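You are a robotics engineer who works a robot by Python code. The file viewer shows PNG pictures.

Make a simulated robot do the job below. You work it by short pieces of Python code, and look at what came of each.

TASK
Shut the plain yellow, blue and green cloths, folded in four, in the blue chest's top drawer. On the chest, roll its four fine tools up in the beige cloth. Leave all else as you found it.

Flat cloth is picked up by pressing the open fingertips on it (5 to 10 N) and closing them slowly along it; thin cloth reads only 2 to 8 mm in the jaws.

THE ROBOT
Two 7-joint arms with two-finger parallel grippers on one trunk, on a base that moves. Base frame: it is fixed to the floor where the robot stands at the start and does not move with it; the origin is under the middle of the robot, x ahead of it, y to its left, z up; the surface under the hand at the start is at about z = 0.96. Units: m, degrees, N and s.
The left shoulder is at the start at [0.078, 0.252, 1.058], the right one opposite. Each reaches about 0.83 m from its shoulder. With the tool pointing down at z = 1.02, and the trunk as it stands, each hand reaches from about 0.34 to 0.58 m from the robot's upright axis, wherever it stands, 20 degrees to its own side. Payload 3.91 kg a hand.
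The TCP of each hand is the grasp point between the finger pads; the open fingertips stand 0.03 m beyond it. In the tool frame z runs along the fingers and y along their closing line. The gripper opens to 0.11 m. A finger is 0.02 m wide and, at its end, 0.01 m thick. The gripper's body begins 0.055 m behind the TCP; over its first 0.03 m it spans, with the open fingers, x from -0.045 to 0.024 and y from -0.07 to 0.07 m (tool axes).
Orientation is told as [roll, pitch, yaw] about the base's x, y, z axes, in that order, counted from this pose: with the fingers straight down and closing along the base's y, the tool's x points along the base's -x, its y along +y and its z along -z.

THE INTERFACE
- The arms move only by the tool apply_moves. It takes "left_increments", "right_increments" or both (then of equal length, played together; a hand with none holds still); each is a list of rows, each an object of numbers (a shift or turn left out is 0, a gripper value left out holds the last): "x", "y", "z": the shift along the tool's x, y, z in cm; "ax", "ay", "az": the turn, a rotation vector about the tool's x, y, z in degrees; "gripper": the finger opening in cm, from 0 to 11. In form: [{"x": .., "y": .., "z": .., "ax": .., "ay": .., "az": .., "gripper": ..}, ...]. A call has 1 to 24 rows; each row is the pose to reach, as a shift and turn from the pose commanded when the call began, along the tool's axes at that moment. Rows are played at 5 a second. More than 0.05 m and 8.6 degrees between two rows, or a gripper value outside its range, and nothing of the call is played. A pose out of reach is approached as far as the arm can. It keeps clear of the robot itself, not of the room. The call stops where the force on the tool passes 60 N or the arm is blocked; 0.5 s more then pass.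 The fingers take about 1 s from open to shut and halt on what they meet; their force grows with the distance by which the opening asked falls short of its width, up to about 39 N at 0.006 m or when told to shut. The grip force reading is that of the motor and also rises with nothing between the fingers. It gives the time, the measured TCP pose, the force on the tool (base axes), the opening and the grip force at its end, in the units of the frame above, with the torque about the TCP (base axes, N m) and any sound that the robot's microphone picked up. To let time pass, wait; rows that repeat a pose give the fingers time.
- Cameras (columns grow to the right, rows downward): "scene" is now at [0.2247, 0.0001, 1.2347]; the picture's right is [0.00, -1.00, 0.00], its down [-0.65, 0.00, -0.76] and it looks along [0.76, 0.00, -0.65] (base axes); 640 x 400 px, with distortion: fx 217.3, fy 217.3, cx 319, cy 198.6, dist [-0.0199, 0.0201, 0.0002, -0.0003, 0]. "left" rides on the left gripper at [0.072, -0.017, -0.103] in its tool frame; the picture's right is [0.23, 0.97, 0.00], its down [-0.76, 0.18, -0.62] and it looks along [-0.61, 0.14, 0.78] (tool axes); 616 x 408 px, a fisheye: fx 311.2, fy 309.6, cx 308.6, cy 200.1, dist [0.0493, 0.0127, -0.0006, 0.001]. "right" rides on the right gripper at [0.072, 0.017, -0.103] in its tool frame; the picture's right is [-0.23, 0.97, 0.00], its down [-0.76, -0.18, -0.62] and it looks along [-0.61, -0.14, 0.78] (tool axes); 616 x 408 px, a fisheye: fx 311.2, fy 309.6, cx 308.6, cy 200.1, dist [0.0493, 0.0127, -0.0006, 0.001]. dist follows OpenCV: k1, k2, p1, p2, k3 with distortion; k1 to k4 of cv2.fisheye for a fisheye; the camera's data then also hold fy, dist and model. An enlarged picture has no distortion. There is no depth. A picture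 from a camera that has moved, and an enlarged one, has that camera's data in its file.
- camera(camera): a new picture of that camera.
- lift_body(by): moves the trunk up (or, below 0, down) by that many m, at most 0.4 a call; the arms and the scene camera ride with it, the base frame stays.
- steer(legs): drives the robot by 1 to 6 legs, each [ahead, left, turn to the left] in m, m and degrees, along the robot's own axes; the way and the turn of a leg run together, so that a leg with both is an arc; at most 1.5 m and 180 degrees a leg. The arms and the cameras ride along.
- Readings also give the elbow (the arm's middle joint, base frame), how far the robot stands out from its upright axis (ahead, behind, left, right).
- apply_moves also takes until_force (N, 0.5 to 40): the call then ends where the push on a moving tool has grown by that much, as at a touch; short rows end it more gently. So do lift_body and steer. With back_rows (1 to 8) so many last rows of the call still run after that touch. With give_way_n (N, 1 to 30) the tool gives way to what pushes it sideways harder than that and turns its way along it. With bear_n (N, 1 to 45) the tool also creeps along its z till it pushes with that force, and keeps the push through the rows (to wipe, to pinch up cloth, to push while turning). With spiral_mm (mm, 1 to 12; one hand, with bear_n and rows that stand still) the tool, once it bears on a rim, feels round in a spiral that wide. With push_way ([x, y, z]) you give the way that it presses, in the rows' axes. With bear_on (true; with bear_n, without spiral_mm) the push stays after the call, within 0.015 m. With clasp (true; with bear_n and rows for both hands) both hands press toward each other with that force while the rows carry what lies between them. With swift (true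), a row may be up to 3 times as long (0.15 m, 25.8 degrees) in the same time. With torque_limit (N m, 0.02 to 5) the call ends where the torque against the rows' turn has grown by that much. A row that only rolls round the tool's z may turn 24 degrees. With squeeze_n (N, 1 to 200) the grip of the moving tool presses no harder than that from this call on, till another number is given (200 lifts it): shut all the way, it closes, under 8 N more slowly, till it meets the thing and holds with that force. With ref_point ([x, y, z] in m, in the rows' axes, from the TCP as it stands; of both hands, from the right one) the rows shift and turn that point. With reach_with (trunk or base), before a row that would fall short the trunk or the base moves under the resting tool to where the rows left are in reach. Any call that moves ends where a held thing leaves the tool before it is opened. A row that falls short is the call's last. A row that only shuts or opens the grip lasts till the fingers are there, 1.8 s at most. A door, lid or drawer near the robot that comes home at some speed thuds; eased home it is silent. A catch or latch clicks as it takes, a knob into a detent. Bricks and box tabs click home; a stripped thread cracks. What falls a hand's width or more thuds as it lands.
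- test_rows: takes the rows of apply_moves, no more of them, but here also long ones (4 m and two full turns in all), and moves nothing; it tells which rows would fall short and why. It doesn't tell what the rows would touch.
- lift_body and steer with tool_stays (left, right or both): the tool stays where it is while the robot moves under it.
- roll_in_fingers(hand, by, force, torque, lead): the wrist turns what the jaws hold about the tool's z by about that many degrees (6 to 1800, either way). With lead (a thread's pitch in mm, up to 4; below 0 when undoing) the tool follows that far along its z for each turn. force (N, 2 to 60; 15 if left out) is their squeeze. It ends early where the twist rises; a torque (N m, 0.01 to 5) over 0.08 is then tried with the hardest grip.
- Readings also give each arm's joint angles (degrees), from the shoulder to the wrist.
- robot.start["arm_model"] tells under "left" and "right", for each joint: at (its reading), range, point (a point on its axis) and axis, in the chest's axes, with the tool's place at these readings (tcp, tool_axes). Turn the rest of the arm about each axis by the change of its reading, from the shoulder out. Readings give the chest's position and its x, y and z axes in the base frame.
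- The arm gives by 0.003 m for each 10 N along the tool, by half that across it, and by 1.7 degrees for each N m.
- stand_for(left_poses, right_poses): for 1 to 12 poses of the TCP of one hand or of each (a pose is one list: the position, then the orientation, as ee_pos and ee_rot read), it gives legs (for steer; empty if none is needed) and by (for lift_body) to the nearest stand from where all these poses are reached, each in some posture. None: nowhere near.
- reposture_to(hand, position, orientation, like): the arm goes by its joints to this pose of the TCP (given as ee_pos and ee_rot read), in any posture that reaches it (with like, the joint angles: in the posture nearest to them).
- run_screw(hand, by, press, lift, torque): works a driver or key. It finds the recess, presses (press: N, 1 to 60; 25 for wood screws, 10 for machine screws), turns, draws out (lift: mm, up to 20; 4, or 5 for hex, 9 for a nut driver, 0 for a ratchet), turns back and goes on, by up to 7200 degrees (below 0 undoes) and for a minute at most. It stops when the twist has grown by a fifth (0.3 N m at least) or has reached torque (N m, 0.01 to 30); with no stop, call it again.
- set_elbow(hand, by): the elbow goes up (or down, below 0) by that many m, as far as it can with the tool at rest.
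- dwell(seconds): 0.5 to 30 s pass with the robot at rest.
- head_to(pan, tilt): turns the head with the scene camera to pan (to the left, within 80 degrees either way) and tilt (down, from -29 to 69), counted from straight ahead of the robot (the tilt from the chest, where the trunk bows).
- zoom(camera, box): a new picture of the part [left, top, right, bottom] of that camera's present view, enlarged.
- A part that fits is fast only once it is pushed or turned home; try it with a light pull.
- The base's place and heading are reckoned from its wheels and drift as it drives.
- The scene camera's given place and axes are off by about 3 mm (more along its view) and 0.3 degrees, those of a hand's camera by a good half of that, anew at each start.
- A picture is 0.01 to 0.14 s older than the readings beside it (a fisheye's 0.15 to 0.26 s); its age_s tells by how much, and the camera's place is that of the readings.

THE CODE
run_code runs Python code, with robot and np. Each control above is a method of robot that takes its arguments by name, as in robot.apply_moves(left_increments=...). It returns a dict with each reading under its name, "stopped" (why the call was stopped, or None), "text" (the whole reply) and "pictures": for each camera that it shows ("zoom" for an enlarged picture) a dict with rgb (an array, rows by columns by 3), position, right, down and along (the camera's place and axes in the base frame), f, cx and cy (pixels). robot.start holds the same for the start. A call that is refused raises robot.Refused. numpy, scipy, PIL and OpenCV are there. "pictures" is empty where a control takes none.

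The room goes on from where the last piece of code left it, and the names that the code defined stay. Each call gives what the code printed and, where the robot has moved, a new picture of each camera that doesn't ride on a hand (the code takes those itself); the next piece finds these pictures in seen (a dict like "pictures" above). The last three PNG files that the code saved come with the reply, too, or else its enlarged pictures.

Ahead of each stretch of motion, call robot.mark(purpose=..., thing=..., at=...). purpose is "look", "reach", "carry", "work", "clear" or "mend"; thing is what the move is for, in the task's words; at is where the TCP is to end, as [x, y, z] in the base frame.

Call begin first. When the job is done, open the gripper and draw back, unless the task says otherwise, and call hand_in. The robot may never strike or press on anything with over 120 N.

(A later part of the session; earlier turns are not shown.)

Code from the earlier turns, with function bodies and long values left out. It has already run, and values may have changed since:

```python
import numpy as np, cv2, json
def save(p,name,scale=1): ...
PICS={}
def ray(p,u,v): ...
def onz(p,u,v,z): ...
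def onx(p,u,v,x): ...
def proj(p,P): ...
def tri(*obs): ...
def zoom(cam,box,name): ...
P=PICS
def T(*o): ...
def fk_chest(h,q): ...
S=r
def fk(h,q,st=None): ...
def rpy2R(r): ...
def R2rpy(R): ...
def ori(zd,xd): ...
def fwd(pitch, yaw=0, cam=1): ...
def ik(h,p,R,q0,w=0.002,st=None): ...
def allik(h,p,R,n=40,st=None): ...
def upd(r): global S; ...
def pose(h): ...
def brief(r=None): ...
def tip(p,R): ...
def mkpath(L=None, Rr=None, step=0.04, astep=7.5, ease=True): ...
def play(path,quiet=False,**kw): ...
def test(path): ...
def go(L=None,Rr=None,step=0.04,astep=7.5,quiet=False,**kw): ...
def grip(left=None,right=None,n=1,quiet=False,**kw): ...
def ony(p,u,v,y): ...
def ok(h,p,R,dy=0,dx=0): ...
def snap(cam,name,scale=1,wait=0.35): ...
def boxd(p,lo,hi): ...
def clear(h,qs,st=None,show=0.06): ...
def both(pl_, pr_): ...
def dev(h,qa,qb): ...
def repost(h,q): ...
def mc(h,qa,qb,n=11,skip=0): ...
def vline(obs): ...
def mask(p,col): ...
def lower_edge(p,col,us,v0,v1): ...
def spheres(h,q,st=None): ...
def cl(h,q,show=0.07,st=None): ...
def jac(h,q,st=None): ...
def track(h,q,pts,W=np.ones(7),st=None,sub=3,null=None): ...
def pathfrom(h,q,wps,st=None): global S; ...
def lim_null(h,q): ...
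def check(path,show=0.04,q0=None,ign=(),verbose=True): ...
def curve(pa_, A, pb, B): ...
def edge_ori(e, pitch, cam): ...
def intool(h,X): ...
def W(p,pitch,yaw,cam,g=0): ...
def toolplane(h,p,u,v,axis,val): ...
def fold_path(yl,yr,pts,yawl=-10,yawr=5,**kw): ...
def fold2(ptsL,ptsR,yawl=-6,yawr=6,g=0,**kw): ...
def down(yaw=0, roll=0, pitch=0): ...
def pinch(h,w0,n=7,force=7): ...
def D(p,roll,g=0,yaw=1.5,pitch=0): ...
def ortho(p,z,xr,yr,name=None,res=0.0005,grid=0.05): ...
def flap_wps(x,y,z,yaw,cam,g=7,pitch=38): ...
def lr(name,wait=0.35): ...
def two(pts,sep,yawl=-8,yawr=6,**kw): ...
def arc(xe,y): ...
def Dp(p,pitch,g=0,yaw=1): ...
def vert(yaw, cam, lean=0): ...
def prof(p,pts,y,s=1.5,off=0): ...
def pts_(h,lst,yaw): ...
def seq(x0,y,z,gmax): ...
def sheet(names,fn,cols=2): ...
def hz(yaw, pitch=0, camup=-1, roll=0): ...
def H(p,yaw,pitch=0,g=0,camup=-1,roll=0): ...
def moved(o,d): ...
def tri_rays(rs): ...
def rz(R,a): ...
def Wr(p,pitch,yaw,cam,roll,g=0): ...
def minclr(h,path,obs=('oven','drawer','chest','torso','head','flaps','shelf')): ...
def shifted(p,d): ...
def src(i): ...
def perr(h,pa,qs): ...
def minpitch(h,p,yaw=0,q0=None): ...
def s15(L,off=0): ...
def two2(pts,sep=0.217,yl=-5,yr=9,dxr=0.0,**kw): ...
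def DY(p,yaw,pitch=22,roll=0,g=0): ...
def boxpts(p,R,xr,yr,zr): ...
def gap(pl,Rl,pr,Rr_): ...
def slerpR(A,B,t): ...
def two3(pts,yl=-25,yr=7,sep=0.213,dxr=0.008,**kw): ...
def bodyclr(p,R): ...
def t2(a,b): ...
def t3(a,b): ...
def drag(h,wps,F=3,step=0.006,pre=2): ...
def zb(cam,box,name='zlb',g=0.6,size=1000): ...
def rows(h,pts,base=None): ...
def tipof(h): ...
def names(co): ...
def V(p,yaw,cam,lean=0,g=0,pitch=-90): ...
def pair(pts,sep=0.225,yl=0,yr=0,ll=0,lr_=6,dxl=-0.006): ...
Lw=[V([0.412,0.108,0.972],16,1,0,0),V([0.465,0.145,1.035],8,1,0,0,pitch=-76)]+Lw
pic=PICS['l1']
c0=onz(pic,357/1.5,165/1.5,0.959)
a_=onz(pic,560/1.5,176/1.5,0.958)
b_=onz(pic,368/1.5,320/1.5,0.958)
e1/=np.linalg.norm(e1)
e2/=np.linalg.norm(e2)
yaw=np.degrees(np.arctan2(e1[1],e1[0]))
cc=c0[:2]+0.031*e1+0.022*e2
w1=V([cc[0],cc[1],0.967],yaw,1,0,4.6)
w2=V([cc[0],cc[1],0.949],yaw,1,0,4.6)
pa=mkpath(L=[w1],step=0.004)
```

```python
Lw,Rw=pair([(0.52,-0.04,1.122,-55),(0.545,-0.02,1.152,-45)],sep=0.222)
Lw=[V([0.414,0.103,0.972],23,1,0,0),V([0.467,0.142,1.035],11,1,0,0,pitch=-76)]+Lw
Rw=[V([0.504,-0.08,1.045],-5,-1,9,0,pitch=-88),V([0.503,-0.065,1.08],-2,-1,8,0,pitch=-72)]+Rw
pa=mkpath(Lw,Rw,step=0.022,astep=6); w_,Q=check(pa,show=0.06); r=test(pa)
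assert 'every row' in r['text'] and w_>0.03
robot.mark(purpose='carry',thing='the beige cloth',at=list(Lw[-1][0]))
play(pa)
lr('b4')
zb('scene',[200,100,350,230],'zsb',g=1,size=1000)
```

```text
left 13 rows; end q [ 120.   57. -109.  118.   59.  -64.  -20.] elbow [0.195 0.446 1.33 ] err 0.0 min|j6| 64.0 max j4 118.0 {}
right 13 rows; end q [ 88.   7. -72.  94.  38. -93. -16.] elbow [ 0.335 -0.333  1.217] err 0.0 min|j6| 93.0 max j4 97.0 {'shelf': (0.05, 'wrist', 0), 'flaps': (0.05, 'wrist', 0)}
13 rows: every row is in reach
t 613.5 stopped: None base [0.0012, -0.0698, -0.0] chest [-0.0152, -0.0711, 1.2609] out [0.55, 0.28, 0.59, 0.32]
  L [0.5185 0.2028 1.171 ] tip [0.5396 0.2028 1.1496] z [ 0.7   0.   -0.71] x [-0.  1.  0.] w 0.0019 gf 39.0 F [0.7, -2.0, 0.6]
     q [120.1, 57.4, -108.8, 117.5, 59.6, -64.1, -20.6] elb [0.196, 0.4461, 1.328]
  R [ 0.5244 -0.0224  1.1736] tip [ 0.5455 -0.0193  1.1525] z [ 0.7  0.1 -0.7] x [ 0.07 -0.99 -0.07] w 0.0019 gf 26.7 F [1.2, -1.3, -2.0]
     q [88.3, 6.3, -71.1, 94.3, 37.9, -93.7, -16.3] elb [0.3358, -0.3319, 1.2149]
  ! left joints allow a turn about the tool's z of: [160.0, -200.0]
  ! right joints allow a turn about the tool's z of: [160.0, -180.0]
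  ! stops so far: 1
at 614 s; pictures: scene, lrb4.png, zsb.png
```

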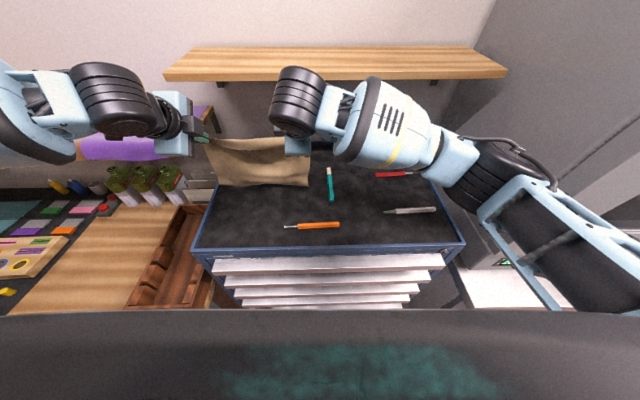

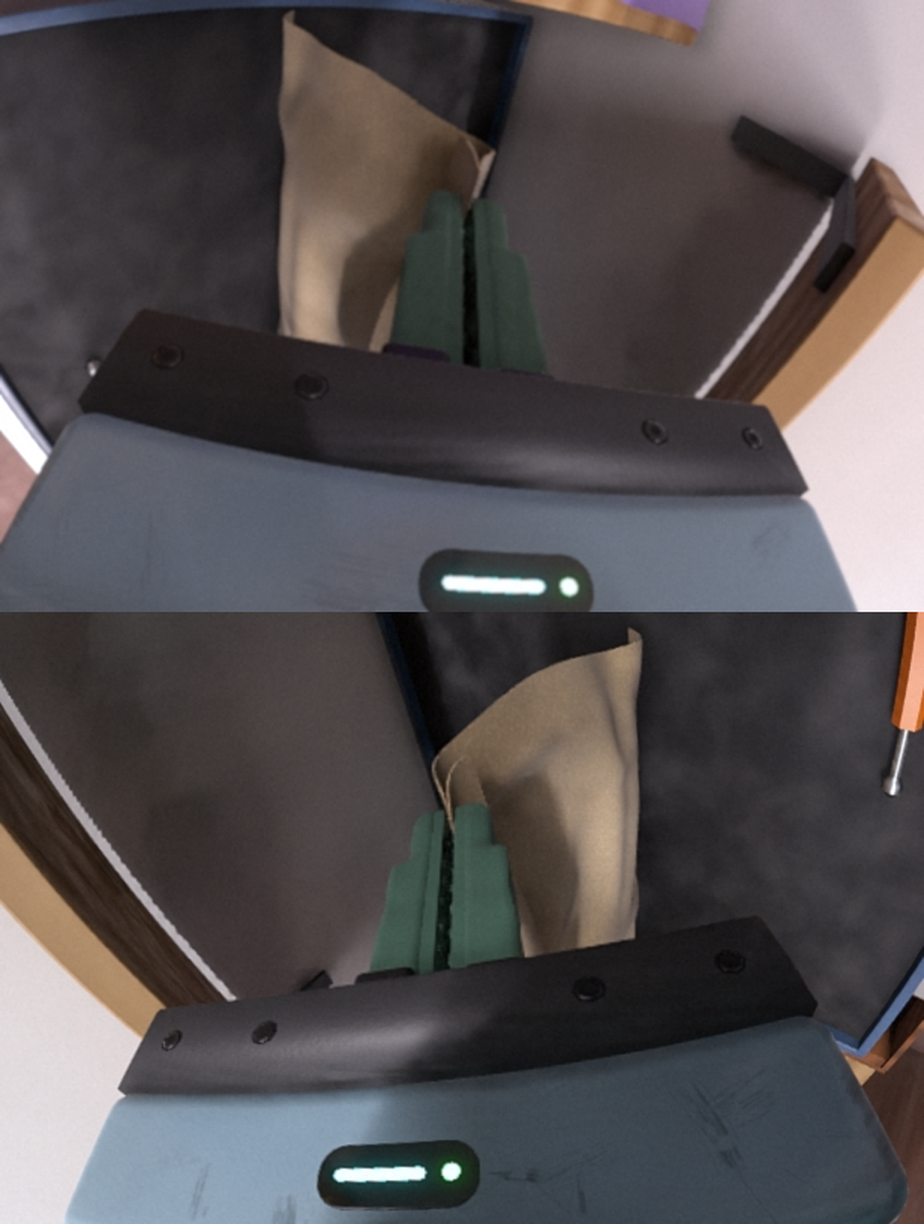

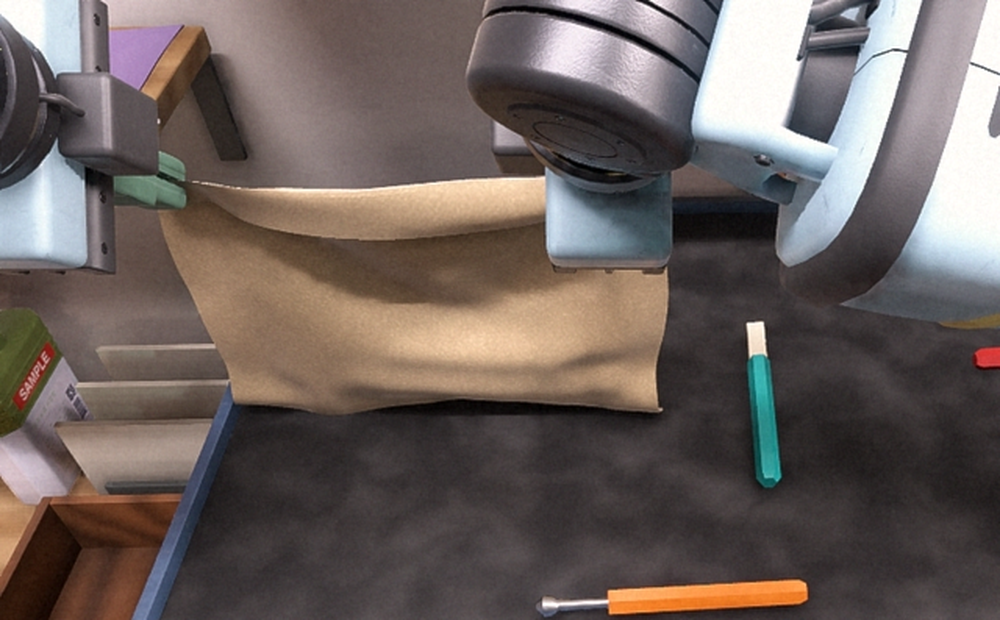

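```python
print('L',[onz(P['lb4'],u/1.5,v/1.5,0.959).round(4).tolist() for u,v in [(293,10),(283,20),(280,170),(279,300)]])
print('R',[onz(P['rb4'],u/1.5,(v-612)/1.5,0.962).round(4).tolist() for u,v in [(628,627),(641,640),(638,800),(636,930)]])
zz=P['zsb'];s_=zz['scale']
print('S',[onz(zz,u/s_,v/s_,0.96).round(4).tolist() for u,v in [(235,404),(330,414),(480,400),(660,412)]])
zb('left',[150,0,250,60],g=0.9,size=700)
```

```text
L [[0.5692, 0.2411, 0.959], [0.5633, 0.2349, 0.959], [0.5681, 0.1338, 0.959], [0.5676, 0.0166, 0.959]]
R [[0.5809, -0.0382, 0.962], [0.5729, -0.0306, 0.962], [0.5785, 0.0866, 0.962], [0.5766, 0.2284, 0.962]]
S [[0.5826, 0.2455, 0.96], [0.5733, 0.1799, 0.96], [0.5866, 0.083, 0.96], [0.5754, -0.0375, 0.96]]
at 614 s; pictures: zlb.png
```

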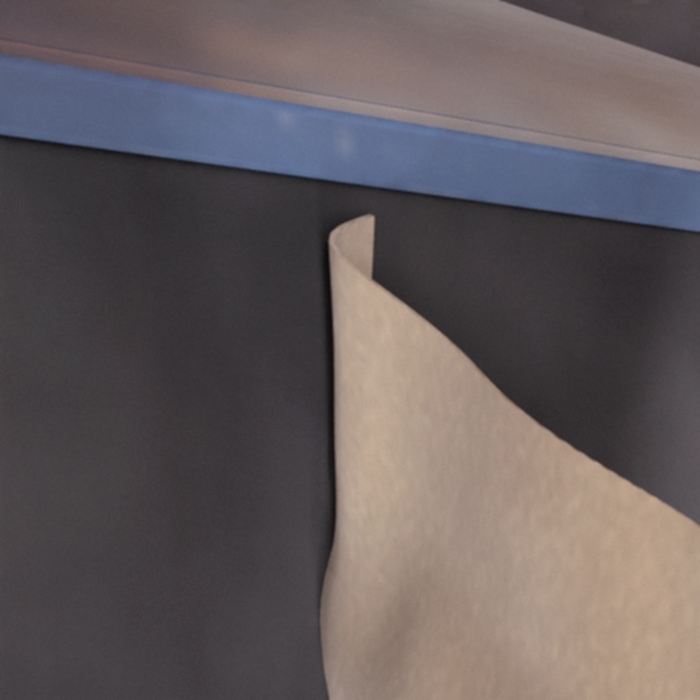

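```python
y0=-0.031
pts=[(0.556,-0.026,1.172,-40),(0.580,y0,1.172,-35),(0.572,y0,1.152,-38),(0.545,y0,1.135,-45),(0.505,y0,1.104,-55),(0.452,y0,1.057,-67)]
Lw,Rw=pair(pts,sep=0.229)
pa=mkpath(Lw,Rw,step=[0.014,0.014,0.012,0.018,0.02,0.02],astep=5); w_,Q=check(pa,show=0.06); r=test(pa)
assert 'every row' in r['text'] and w_>0.025
robot.mark(purpose='carry',thing='the beige cloth',at=list(Lw[-1][0]))
play(pa)
lr('b5')
zz=zb('scene',[200,140,350,250],'zsb',g=1,size=1000)
```

```text
left 13 rows; end q [ 117.   59. -113.  124.   73.  -70.  -22.] elbow [0.192 0.452 1.312] err 0.0 min|j6| 60.0 max j4 124.0 {'shelf': (0.049, 'body', 3), 'flaps': (0.049, 'body', 3)}
right 13 rows; end q [  78.    8.  -70.  102.   51. -102.  -10.] elbow [ 0.323 -0.343  1.16 ] err 0.0 min|j6| 88.0 max j4 102.0 {'shelf': (0.043, 'body', 3), 'flaps': (0.043, 'body', 3)}
13 rows: every row is in reach
t 617.3 stopped: None base [0.0012, -0.0698, -0.0] chest [-0.0153, -0.0711, 1.2611] out [0.47, 0.28, 0.6, 0.33]
  L [0.4345 0.1977 1.0834] tip [0.4463 0.1978 1.0558] z [ 0.39  0.   -0.92] x [-0.  1.  0.] w 0.0019 gf 38.8 F [0.7, -1.5, 0.2]
     q [116.4, 59.0, -112.6, 123.8, 72.8, -69.9, -21.7] elb [0.1931, 0.452, 1.3111]
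  R [ 0.4398 -0.0338  1.0838] tip [ 0.4514 -0.0307  1.0563] z [ 0.39  0.1  -0.92] x [ 0.04 -0.99 -0.09] w 0.0019 gf 26.7 F [0.8, 0.2, -0.8]
     q [78.6, 8.3, -69.7, 101.7, 51.3, -101.6, -10.2] elb [0.323, -0.3431, 1.16]
  ! left joints allow a turn about the tool's z of: [150.0, -200.0]
  ! right joints allow a turn about the tool's z of: [200.0, -170.0]
  ! stops so far: 1
at 618 s; pictures: scene, lrb5.png, zsb.png
```

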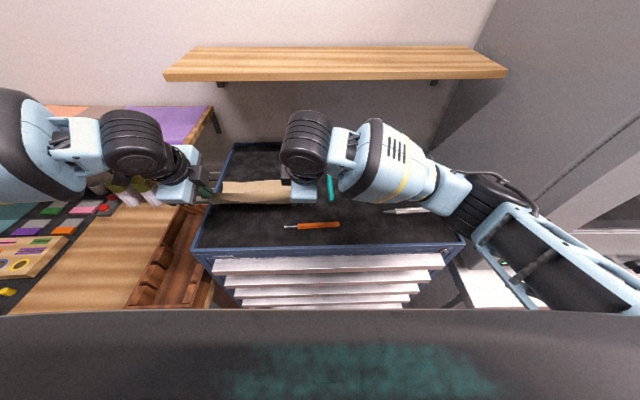

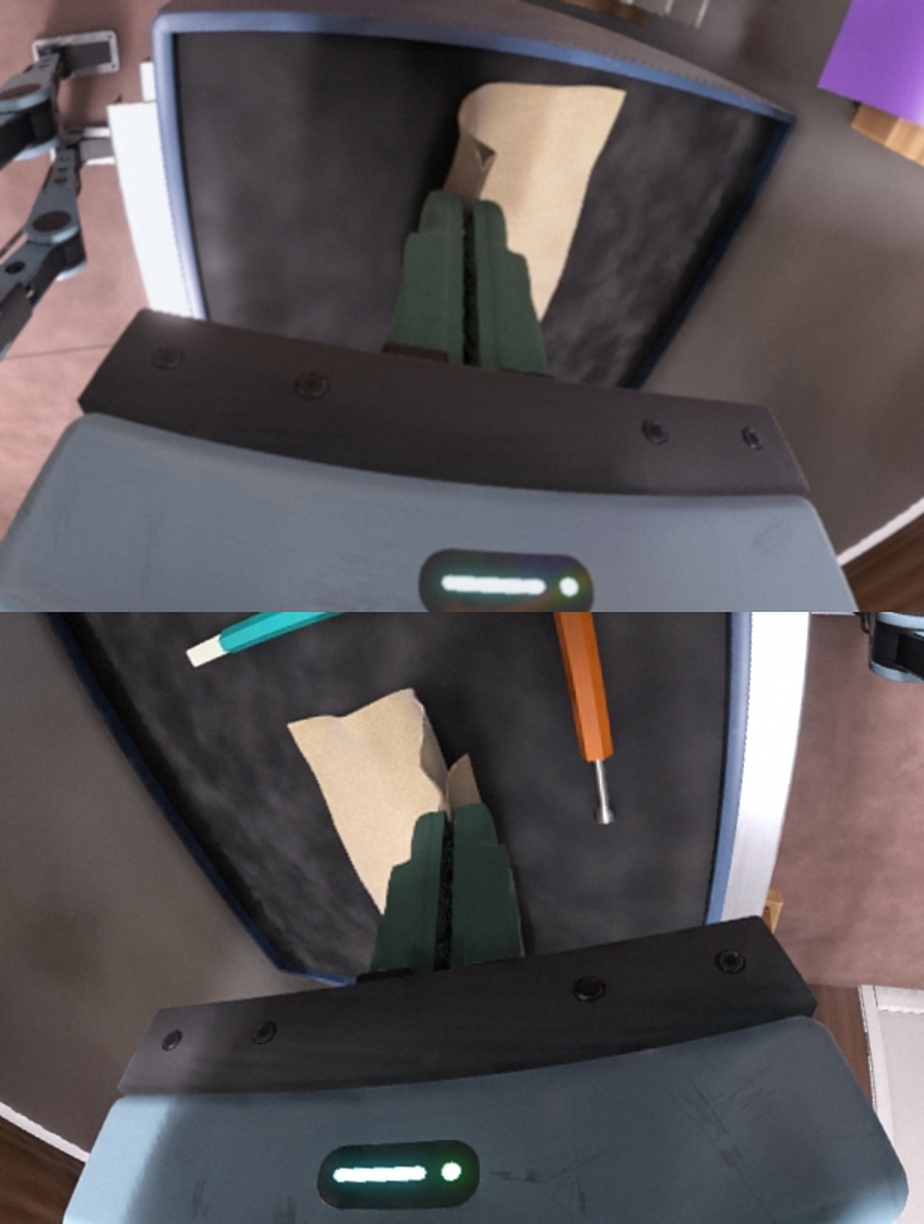

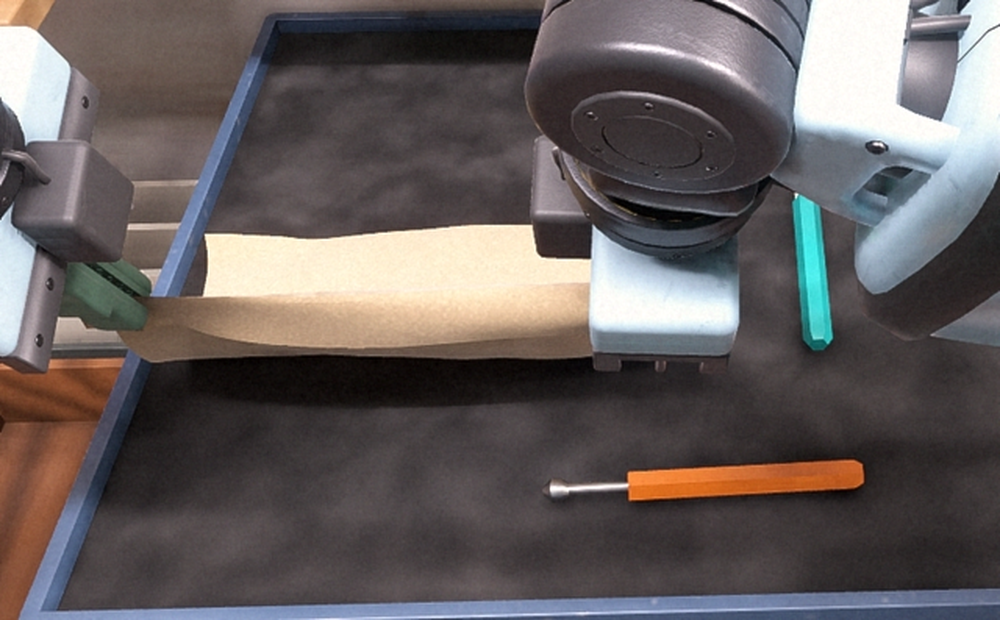

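```python
print('L',[onz(P['lb5'],u/1.5,v/1.5,0.958).round(4).tolist() for u,v in [(626,91),(598,160),(545,315),(510,83)]])
print('L rim outer/inner',[onz(P['lb5'],u/1.5,v/1.5,0.97).round(4).tolist() for u,v in [(152,100),(164,100),(178,250),(191,250)]],'left rim',[onz(P['lb5'],u/1.5,v/1.5,0.958).round(4).tolist() for u,v in [(175,35),(400,42),(620,80)]])
print('R',[onz(P['rb5'],u/1.5,(v-612)/1.5,0.961).round(4).tolist() for u,v in [(288,725),(330,810),(383,912),(412,689)]])
print('R rim',[onz(P['rb5'],u/1.5,(v-612)/1.5,0.973).round(4).tolist() for u,v in [(748,650),(738,850),(735,650),(726,850)]])
zz=P['zsb'];s_=zz['scale']
print('S',[onz(zz,u/s_,v/s_,0.958).round(4).tolist() for u,v in [(206,234),(310,239),(480,225)]],'rim',[onz(zz,u/s_,v/s_,0.97).round(4).tolist() for u,v in [(100,610),(500,601),(900,592)]])
```

```text
L [[0.5888, 0.2339, 0.958], [0.5876, 0.186, 0.958], [0.5985, 0.0507, 0.958], [0.5083, 0.2246, 0.958]]
L rim outer/inner [[0.3403, 0.2101, 0.97], [0.3453, 0.2099, 0.97], [0.3448, 0.1358, 0.97], [0.3512, 0.1353, 0.97]] left rim [[0.3488, 0.2343, 0.958], [0.4461, 0.2369, 0.958], [0.5809, 0.2395, 0.958]]
R [[0.6058, -0.0408, 0.961], [0.6037, 0.0256, 0.961], [0.6004, 0.1271, 0.961], [0.5119, -0.0505, 0.961]]
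R rim [[0.358, -0.0645, 0.973], [0.3518, 0.0325, 0.973], [0.3629, -0.0643, 0.973], [0.3577, 0.0332, 0.973]]
S [[0.5992, 0.2401, 0.958], [0.5952, 0.1796, 0.958], [0.6069, 0.0843, 0.958]] rim [[0.3523, 0.2079, 0.97], [0.3568, 0.0366, 0.97], [0.3614, -0.1366, 0.97]]
at 618 s; pictures: none, as the robot has not moved
```

```python
pts=[(0.412,-0.033,1.015,-76),(0.383,-0.035,0.986,-81)]
Lw,Rw=pair(pts,sep=0.229,dxl=-0.003)
pa=mkpath(Lw,Rw,step=[0.018,0.012],astep=5); w_,Q=check(pa,show=0.06); r=test(pa)
assert 'every row' in r['text'] and w_>0.025
robot.mark(purpose='carry',thing='the beige cloth',at=list(Lw[-1][0]))
play(pa)
lr('b6')
zz=zb('scene',[190,160,340,262],'zsb',g=1,size=1200)
```

```text
left 8 rows; end q [ 111.   59. -116.  126.   78.  -70.  -21.] elbow [0.199 0.451 1.291] err 0.0 min|j6| 70.0 max j4 126.0 {}
right 8 rows; end q [  71.   10.  -72.  105.   58. -102.   -6.] elbow [ 0.306 -0.352  1.117] err 0.0 min|j6| 102.0 max j4 105.0 {}
8 rows: every row is in reach
t 619.7 stopped: None base [0.0012, -0.0698, -0.0] chest [-0.016, -0.0713, 1.2616] out [0.42, 0.28, 0.59, 0.35]
  L [0.3754 0.1937 1.0155] tip [0.3802 0.1936 0.9859] z [ 0.16 -0.   -0.99] x [-0.  1. -0.] w 0.0019 gf 38.7 F [0.5, -1.8, -0.2]
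     q [110.6, 58.5, -116.7, 125.7, 77.9, -70.0, -21.2] elb [0.1982, 0.4511, 1.292]
  R [ 0.3786 -0.0388  1.0152] tip [ 0.3834 -0.0355  0.9858] z [ 0.16  0.11 -0.98] x [ 0.01 -0.99 -0.11] w 0.0019 gf 26.3 F [0.4, 1.2, -0.6]
     q [72.4, 10.7, -73.9, 105.1, 59.3, -99.4, -4.5] elb [0.309, -0.356, 1.1272]
  ! left joints allow a turn about the tool's z of: [150.0, -190.0]
  ! right joints allow a turn about the tool's z of: [190.0, -170.0]
  ! stops so far: 1
at 620 s; pictures: scene, lrb6.png, zsb.png
```

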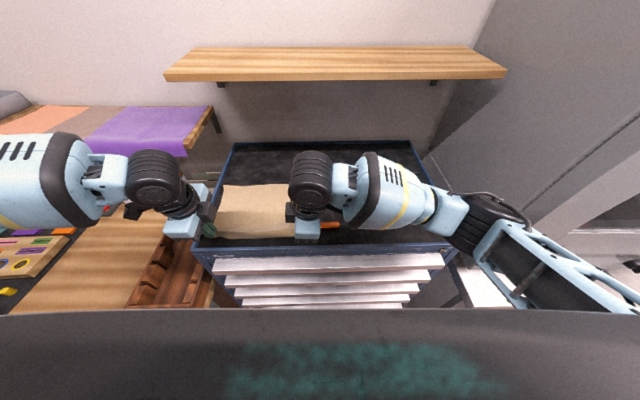

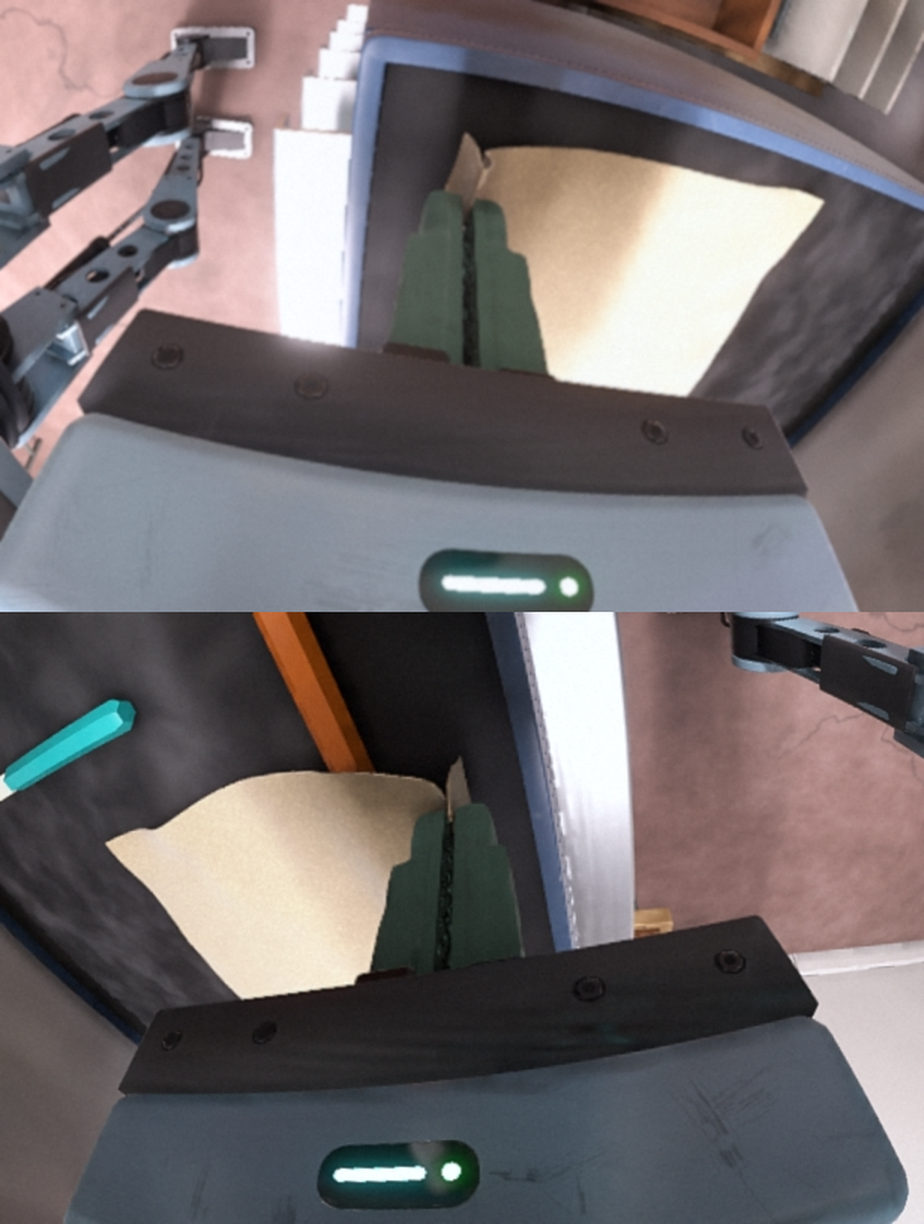

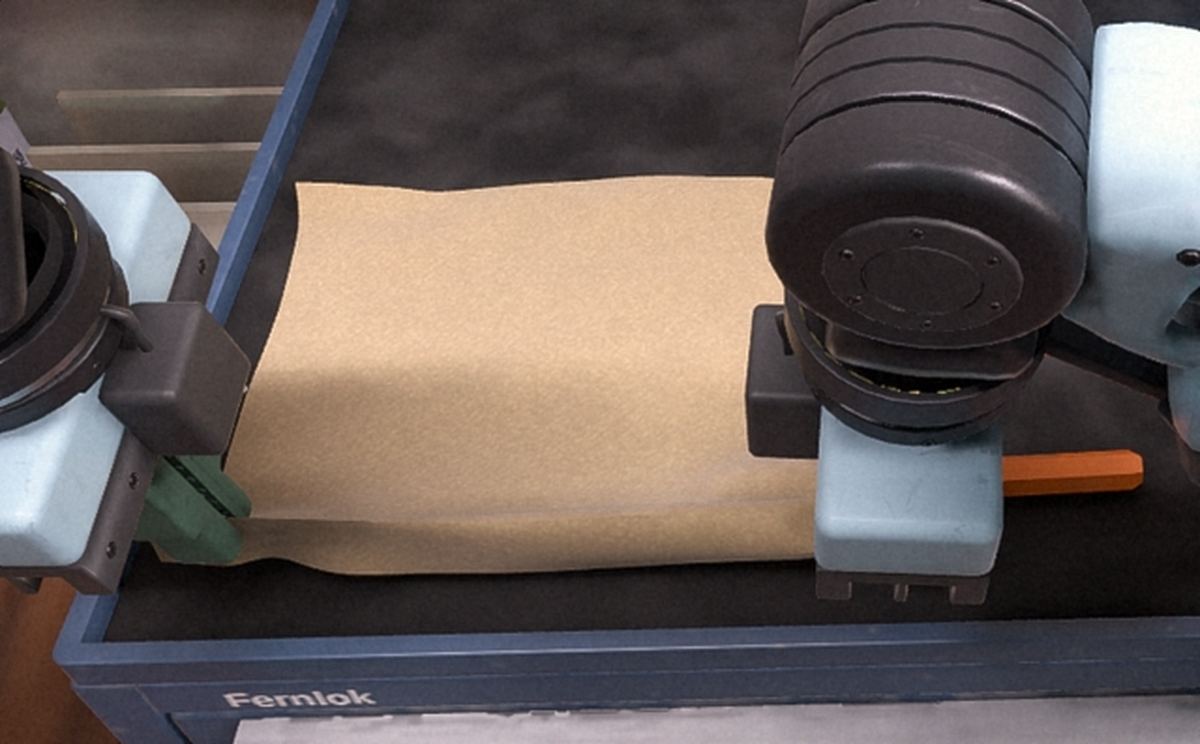

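```python
zz=P['zsb'];s_=zz['scale']
print('S far',[onz(zz,u/s_,v/s_,0.958).round(4).tolist() for u,v in [(297,181),(440,191),(660,176),(770,178)]])
for nm,uv in [('ridge',(520,521)),('hem',(520,573)),('hemR',(800,560))]:
    print(nm,[onz(zz,uv[0]/s_,uv[1]/s_,z_).round(4).tolist() for z_ in (0.96,0.975,0.99,1.0)])
print('L',onz(P['lb6'],824/1.5,200/1.5,0.958),'R',onz(P['rb6'],106/1.5,(844-612)/1.5,0.961))
```

```text
S far [[0.5837, 0.2344, 0.958], [0.5776, 0.1704, 0.958], [0.5871, 0.0761, 0.958], [0.5859, 0.0278, 0.958]]
ridge [[0.4065, 0.1005, 0.96], [0.3966, 0.0952, 0.975], [0.3867, 0.0898, 0.99], [0.3801, 0.0863, 1.0]]
hem [[0.3848, 0.0961, 0.96], [0.3756, 0.0909, 0.975], [0.3664, 0.0857, 0.99], [0.3602, 0.0822, 1.0]]
hemR [[0.3903, -0.0019, 0.96], [0.3809, -0.0041, 0.975], [0.3715, -0.0062, 0.99], [0.3652, -0.0076, 1.0]]
L [0.5753 0.2274 0.958 ] R [ 0.5856 -0.0468  0.961 ]
at 620 s; pictures: none, as the robot has not moved
```

```python
Lw,Rw=pair([(0.386,-0.035,0.997,-100),(0.383,-0.035,0.999,-122)],sep=0.229,dxl=-0.001)
pa=mkpath(Lw,Rw,step=0.012,astep=7); w_,Q=check(pa,show=0.06); r=test(pa)
assert 'every row' in r['text'] and w_>0.02
robot.mark(purpose='carry',thing='the beige cloth',at=list(Lw[-1][0]))
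play(pa,quiet=True)
lr('b7')
zz=zb('scene',[190,160,340,262],'zsb',g=1,size=1200)
```

```text
left 7 rows; end q [ 105.   41. -114.   89.  119.  -94.  -48.] elbow [0.272 0.379 1.282] err 0.0 min|j6| 71.0 max j4 123.0 {}
right 7 rows; end q [  75.    1.  -66.   67.   92. -110.  -21.] elbow [ 0.316 -0.303  1.142] err 0.0 min|j6| 100.0 max j4 102.0 {}
7 rows: every row is in reach
at 622 s; pictures: scene, lrb7.png, zsb.png
```

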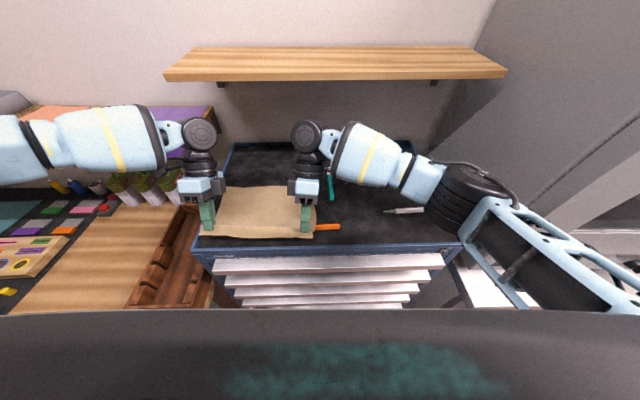

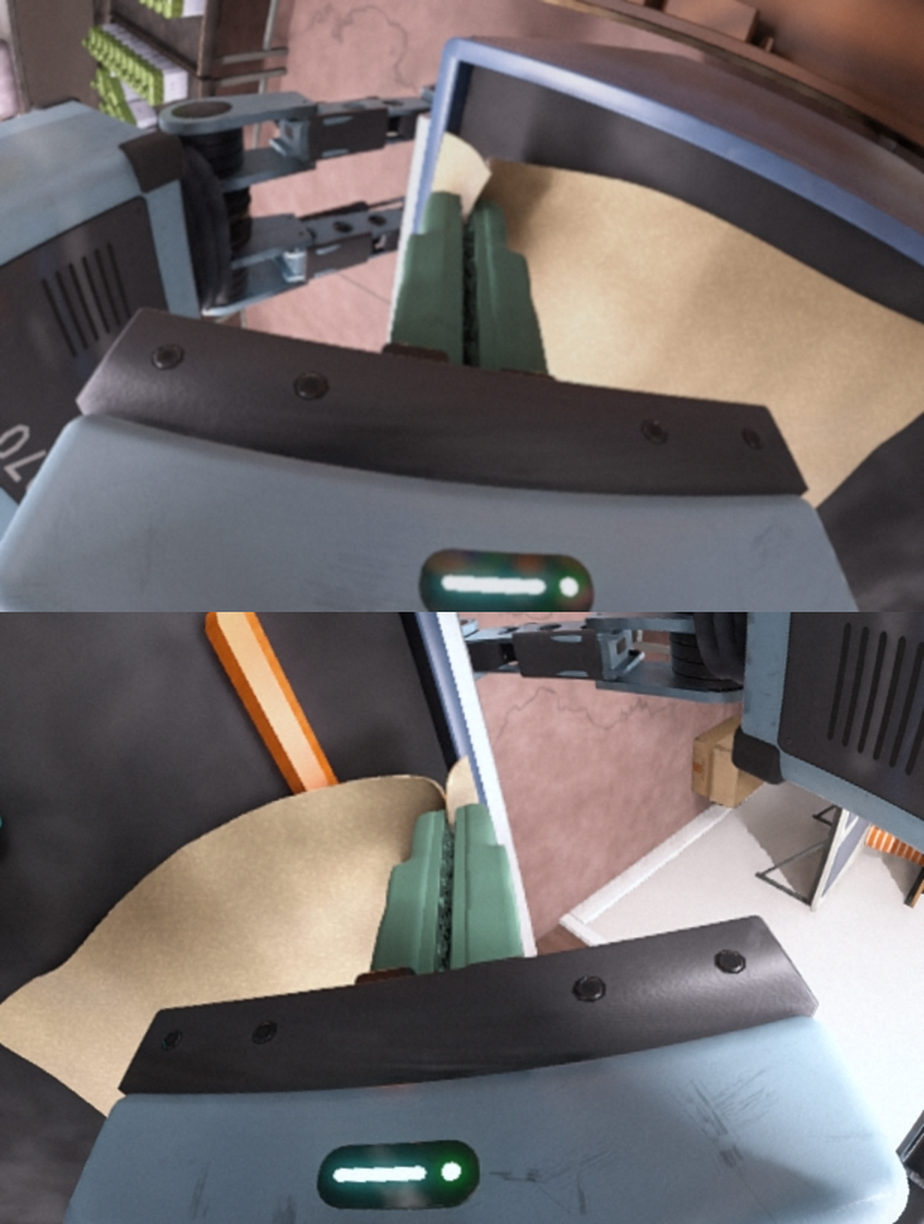

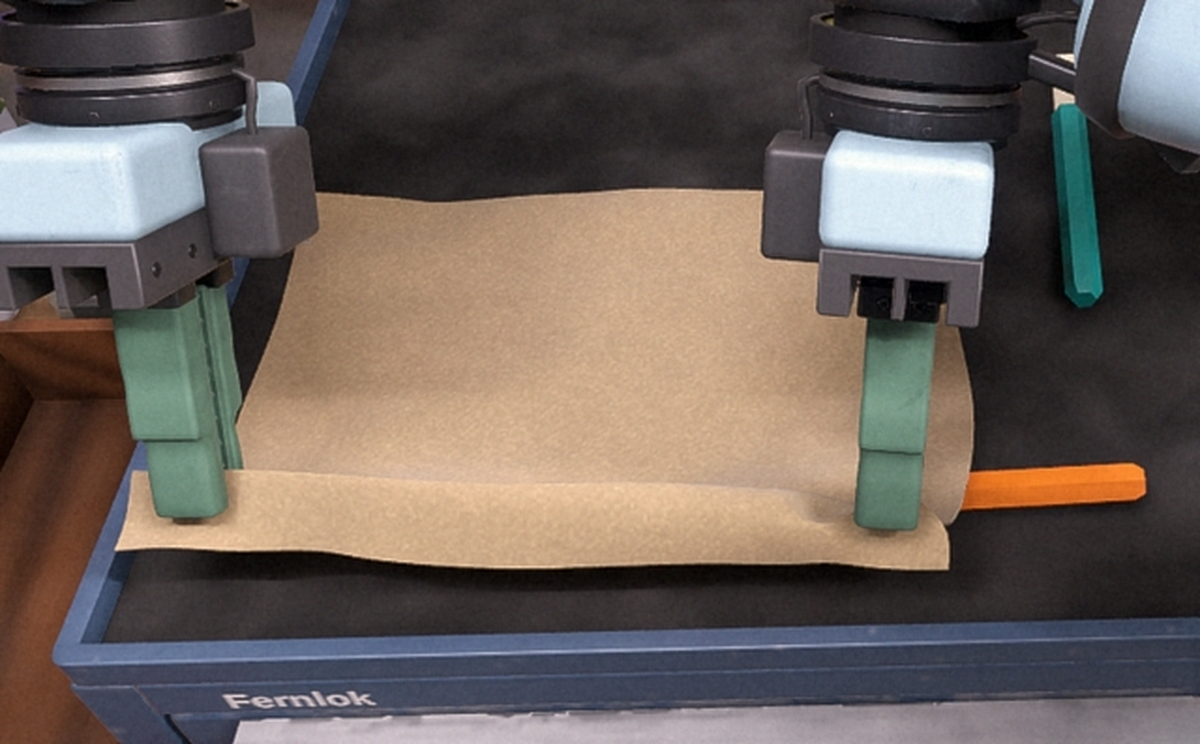

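```python
robot.mark(purpose='clear',thing='the beige cloth',at=[0.415,0.2,1.07])
grip(left=3.2,right=3.2,quiet=True)
Lw=[V([0.403,0.205,1.04],0,1,0,3.2,pitch=-116)]
Rw=[V([0.408,-0.06,1.03],0,-1,6,3.2,pitch=-108)]
pa=mkpath(Lw,Rw,step=0.03); w_,Q=check(pa,show=0.06); r=test(pa)
assert 'every row' in r['text'] and w_>0.02
play(pa,quiet=True)
lr('b8')
zz=zb('scene',[180,160,345,268],'zsb',g=1,size=1300)
```

```text
left 2 rows; end q [ 110.   43. -112.   90.  117.  -96.  -48.] elbow [0.261 0.39  1.304] err 0.0 min|j6| 95.0 max j4 90.0 {'shelf': (0.048, 'wrist', 1), 'flaps': (0.048, 'wrist', 1)}
right 2 rows; end q [ 86.  10. -77.  80.  96. -99. -19.] elbow [ 0.332 -0.353  1.2  ] err 0.0 min|j6| 99.0 max j4 80.0 {}
2 rows: every row is in reach
at 623 s; pictures: scene, lrb8.png, zsb.png
```

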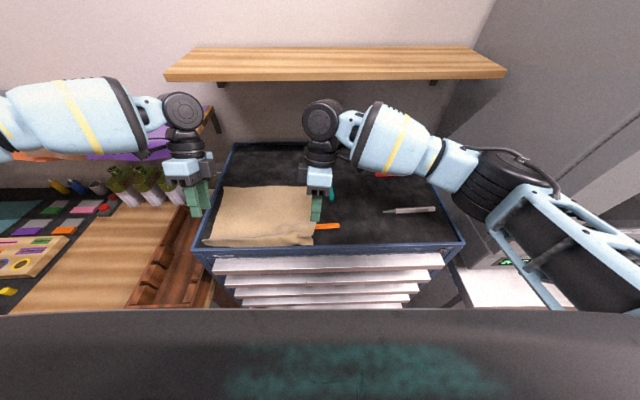

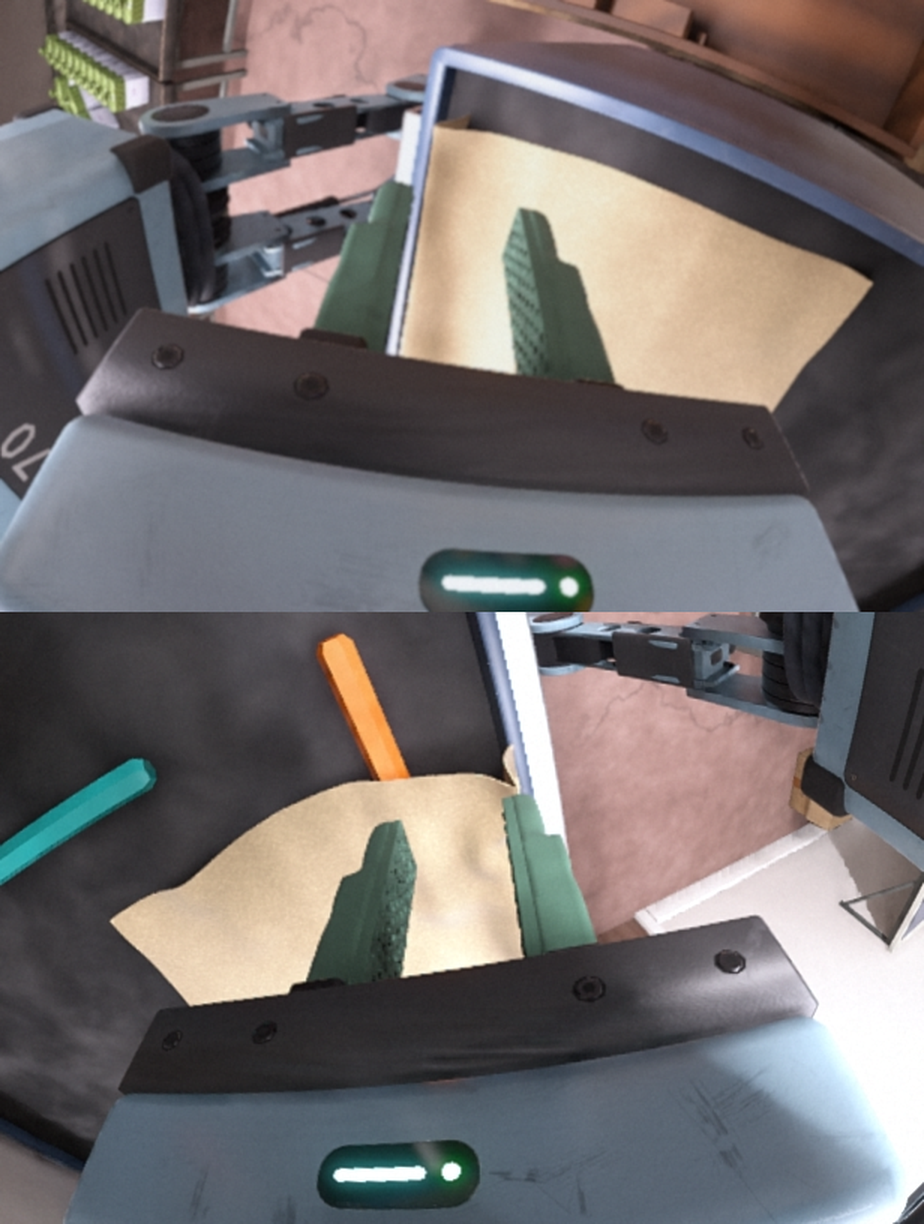

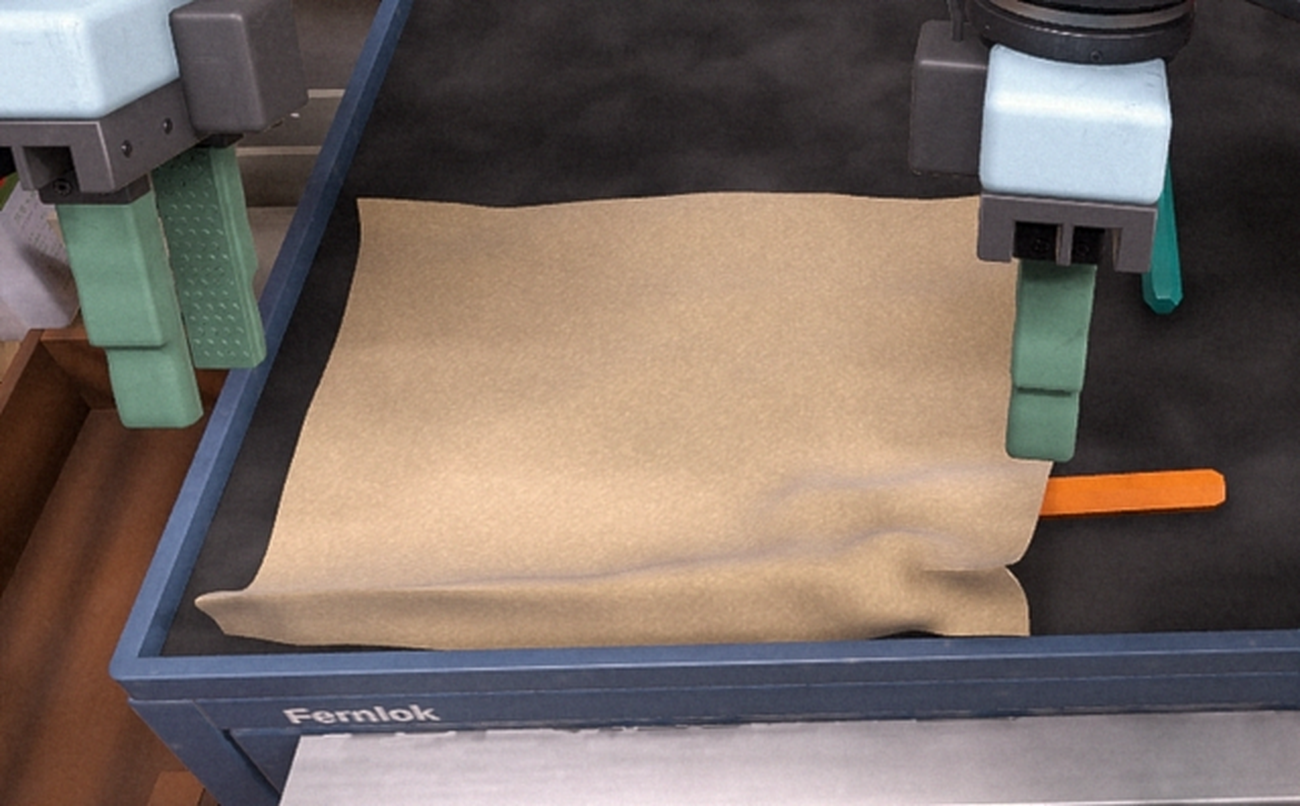

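```python
zz=P['zsb'];s_=zz['scale']
print('S far',[onz(zz,u/s_,v/s_,0.958).round(4).tolist() for u,v in [(358,198),(510,207),(740,192),(930,198)]])
print('L',onz(P['lb8'],873/1.5,283/1.5,0.958),onz(P['lb8'],820/1.5,345/1.5,0.958),'R',onz(P['rb8'],110/1.5,(921-612)/1.5,0.961),onz(P['rb8'],185/1.5,(1000-612)/1.5,0.961))
def LR(pl_,pr_,pt_,g=0,ll=6,lr_=14,yl=0,yr=0):
    return V(pl_,yl,1,ll,g,pitch=pt_),V(pr_,yr,-1,lr_,g,pitch=pt_)
a0=LR([0.47,0.19,1.02],[0.48,-0.025,1.02],-90,g=1.5)
a1=LR([0.551,0.172,0.972],[0.563,0.0,0.975],-72)
a2=LR([0.551,0.172,0.958],[0.563,0.0,0.961],-72)
a3=LR([0.616,0.172,0.958],[0.628,0.0,0.961],-66)
pa=mkpath([a0[0],a1[0],a2[0],a3[0]],[a0[1],a1[1],a2[1],a3[1]],step=0.03); w_,Q=check(pa,show=0.06); r=test(pa)
```

```text
S far [[0.576, 0.2322, 0.958], [0.5707, 0.1665, 0.958], [0.5798, 0.0708, 0.958], [0.5763, -0.0102, 0.958]]
L [0.5675 0.2264 0.958 ] [0.5655 0.1865 0.958 ] R [ 0.5738 -0.0508  0.961 ] [0.5748 0.0154 0.961 ]
left 11 rows; end q [ 100.   37. -112.   79.   82.  -49.  -44.] elbow [0.286 0.36  1.259] err 0.0 min|j6| 49.0 max j4 97.0 {'shelf': (0.053, 'wrist', 0), 'flaps': (0.053, 'wrist', 0), 'chest': (0.035, 'body', 10), 'shelfL': (0.011, 'cam', 10)}
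right 11 rows; end q [ 84.  -4. -83.  48.  65. -60. -39.] elbow [ 0.326 -0.273  1.184] err 0.0 min|j6| 60.0 max j4 80.0 {'shelf': (0.057, 'wrist', 5), 'flaps': (0.057, 'wrist', 5), 'chest': (0.036, 'body', 10)}
11 rows: every row is in reach
at 623 s; pictures: scene
```

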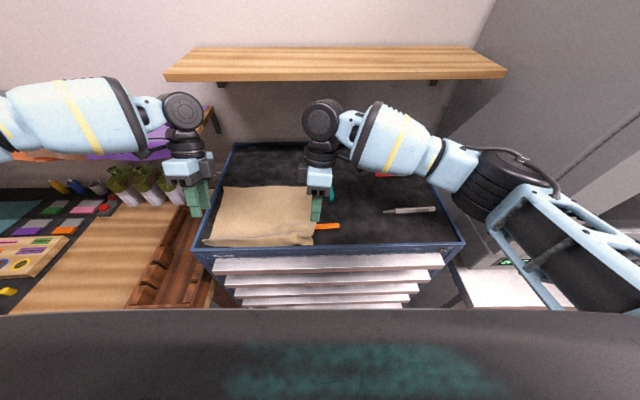

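```python
a0=LR([0.47,0.19,1.02],[0.48,-0.025,1.02],-90,g=1.5,ll=0,lr_=12)
a1=LR([0.551,0.172,0.969],[0.563,0.002,0.972],-70,ll=0,lr_=12)
a2=LR([0.551,0.172,0.954],[0.563,0.002,0.957],-70,ll=0,lr_=12)
a3=LR([0.616,0.157,0.960],[0.628,-0.013,0.963],-68,ll=0,lr_=12)
pa=mkpath([a0[0],a1[0],a2[0],a3[0]],[a0[1],a1[1],a2[1],a3[1]],step=0.03); w_,Q=check(pa,show=0.06); r=test(pa)
assert 'every row' in r['text'] and w_>0.025
robot.mark(purpose='mend',thing='the beige cloth',at=list(a3[0][0]))
play(mkpath([a0[0],a1[0]],[a0[1],a1[1]],step=0.035),quiet=True)
r=play(mkpath([a2[0]],[a2[1]],step=0.004,ease=False),until_force=3)
lr('b9')
```

```text
left 11 rows; end q [ 101.   32. -114.   77.   80.  -55.  -38.] elbow [0.302 0.333 1.266] err 0.0 min|j6| 55.0 max j4 97.0 {'shelf': (0.053, 'wrist', 0), 'flaps': (0.053, 'wrist', 0), 'chest': (0.035, 'body', 8), 'shelfL': (0.031, 'cam', 10)}
right 11 rows; end q [ 85.  -3. -84.  47.  66. -63. -40.] elbow [ 0.327 -0.273  1.189] err 0.0 min|j6| 63.0 max j4 80.0 {'shelf': (0.052, 'wrist', 10), 'flaps': (0.052, 'wrist', 10), 'chest': (0.038, 'body', 8)}
11 rows: every row is in reach
ENDED EARLY stopped in row 4 (right hand): the force on the tool changed by as much as was asked; the commanded pose now lies on the row's line, as far along as the tool got 0.009741795560349653
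t 626.9 stopped: stopped in row 4 (right hand): the force on the tool changed by as much as was asked; the commanded pose now lies on the row's line, as far along as the tool got base [0.0012, -0.0698, -0.0] chest [-0.0151, -0.0711, 1.2607] out [0.59, 0.28, 0.53, 0.31]
  L [0.5408 0.1719 0.9902] tip [0.5512 0.172  0.9621] z [ 0.35  0.   -0.94] x [0. 1. 0.] w 0.0 gf 30.5 F [0.5, -0.9, 0.1]
     q [104.8, 40.8, -116.0, 94.6, 75.1, -57.2, -29.5] elb [0.2739, 0.3781, 1.2791]
  R [ 0.5534 -0.0046  0.9943] tip [0.5634 0.0016 0.9667] z [ 0.33  0.21 -0.92] x [ 0.07 -0.98 -0.19] w 0.0 gf 29.7 F [0.6, -0.6, 0.1]
     q [84.3, 2.5, -85.3, 67.1, 63.3, -69.2, -25.5] elb [0.33, -0.3081, 1.184]
  ! left joints allow a turn about the tool's z of: [140.0, -210.0]
  ! right joints allow a turn about the tool's z of: [220.0, -150.0]
  ! stops so far: 1
  ! stopped in row 4 (right hand): the force on the tool changed by as much as was asked; the commanded pose now lies on the row's line, as far along as the tool got
at 627 s; pictures: scene, lrb9.png
```

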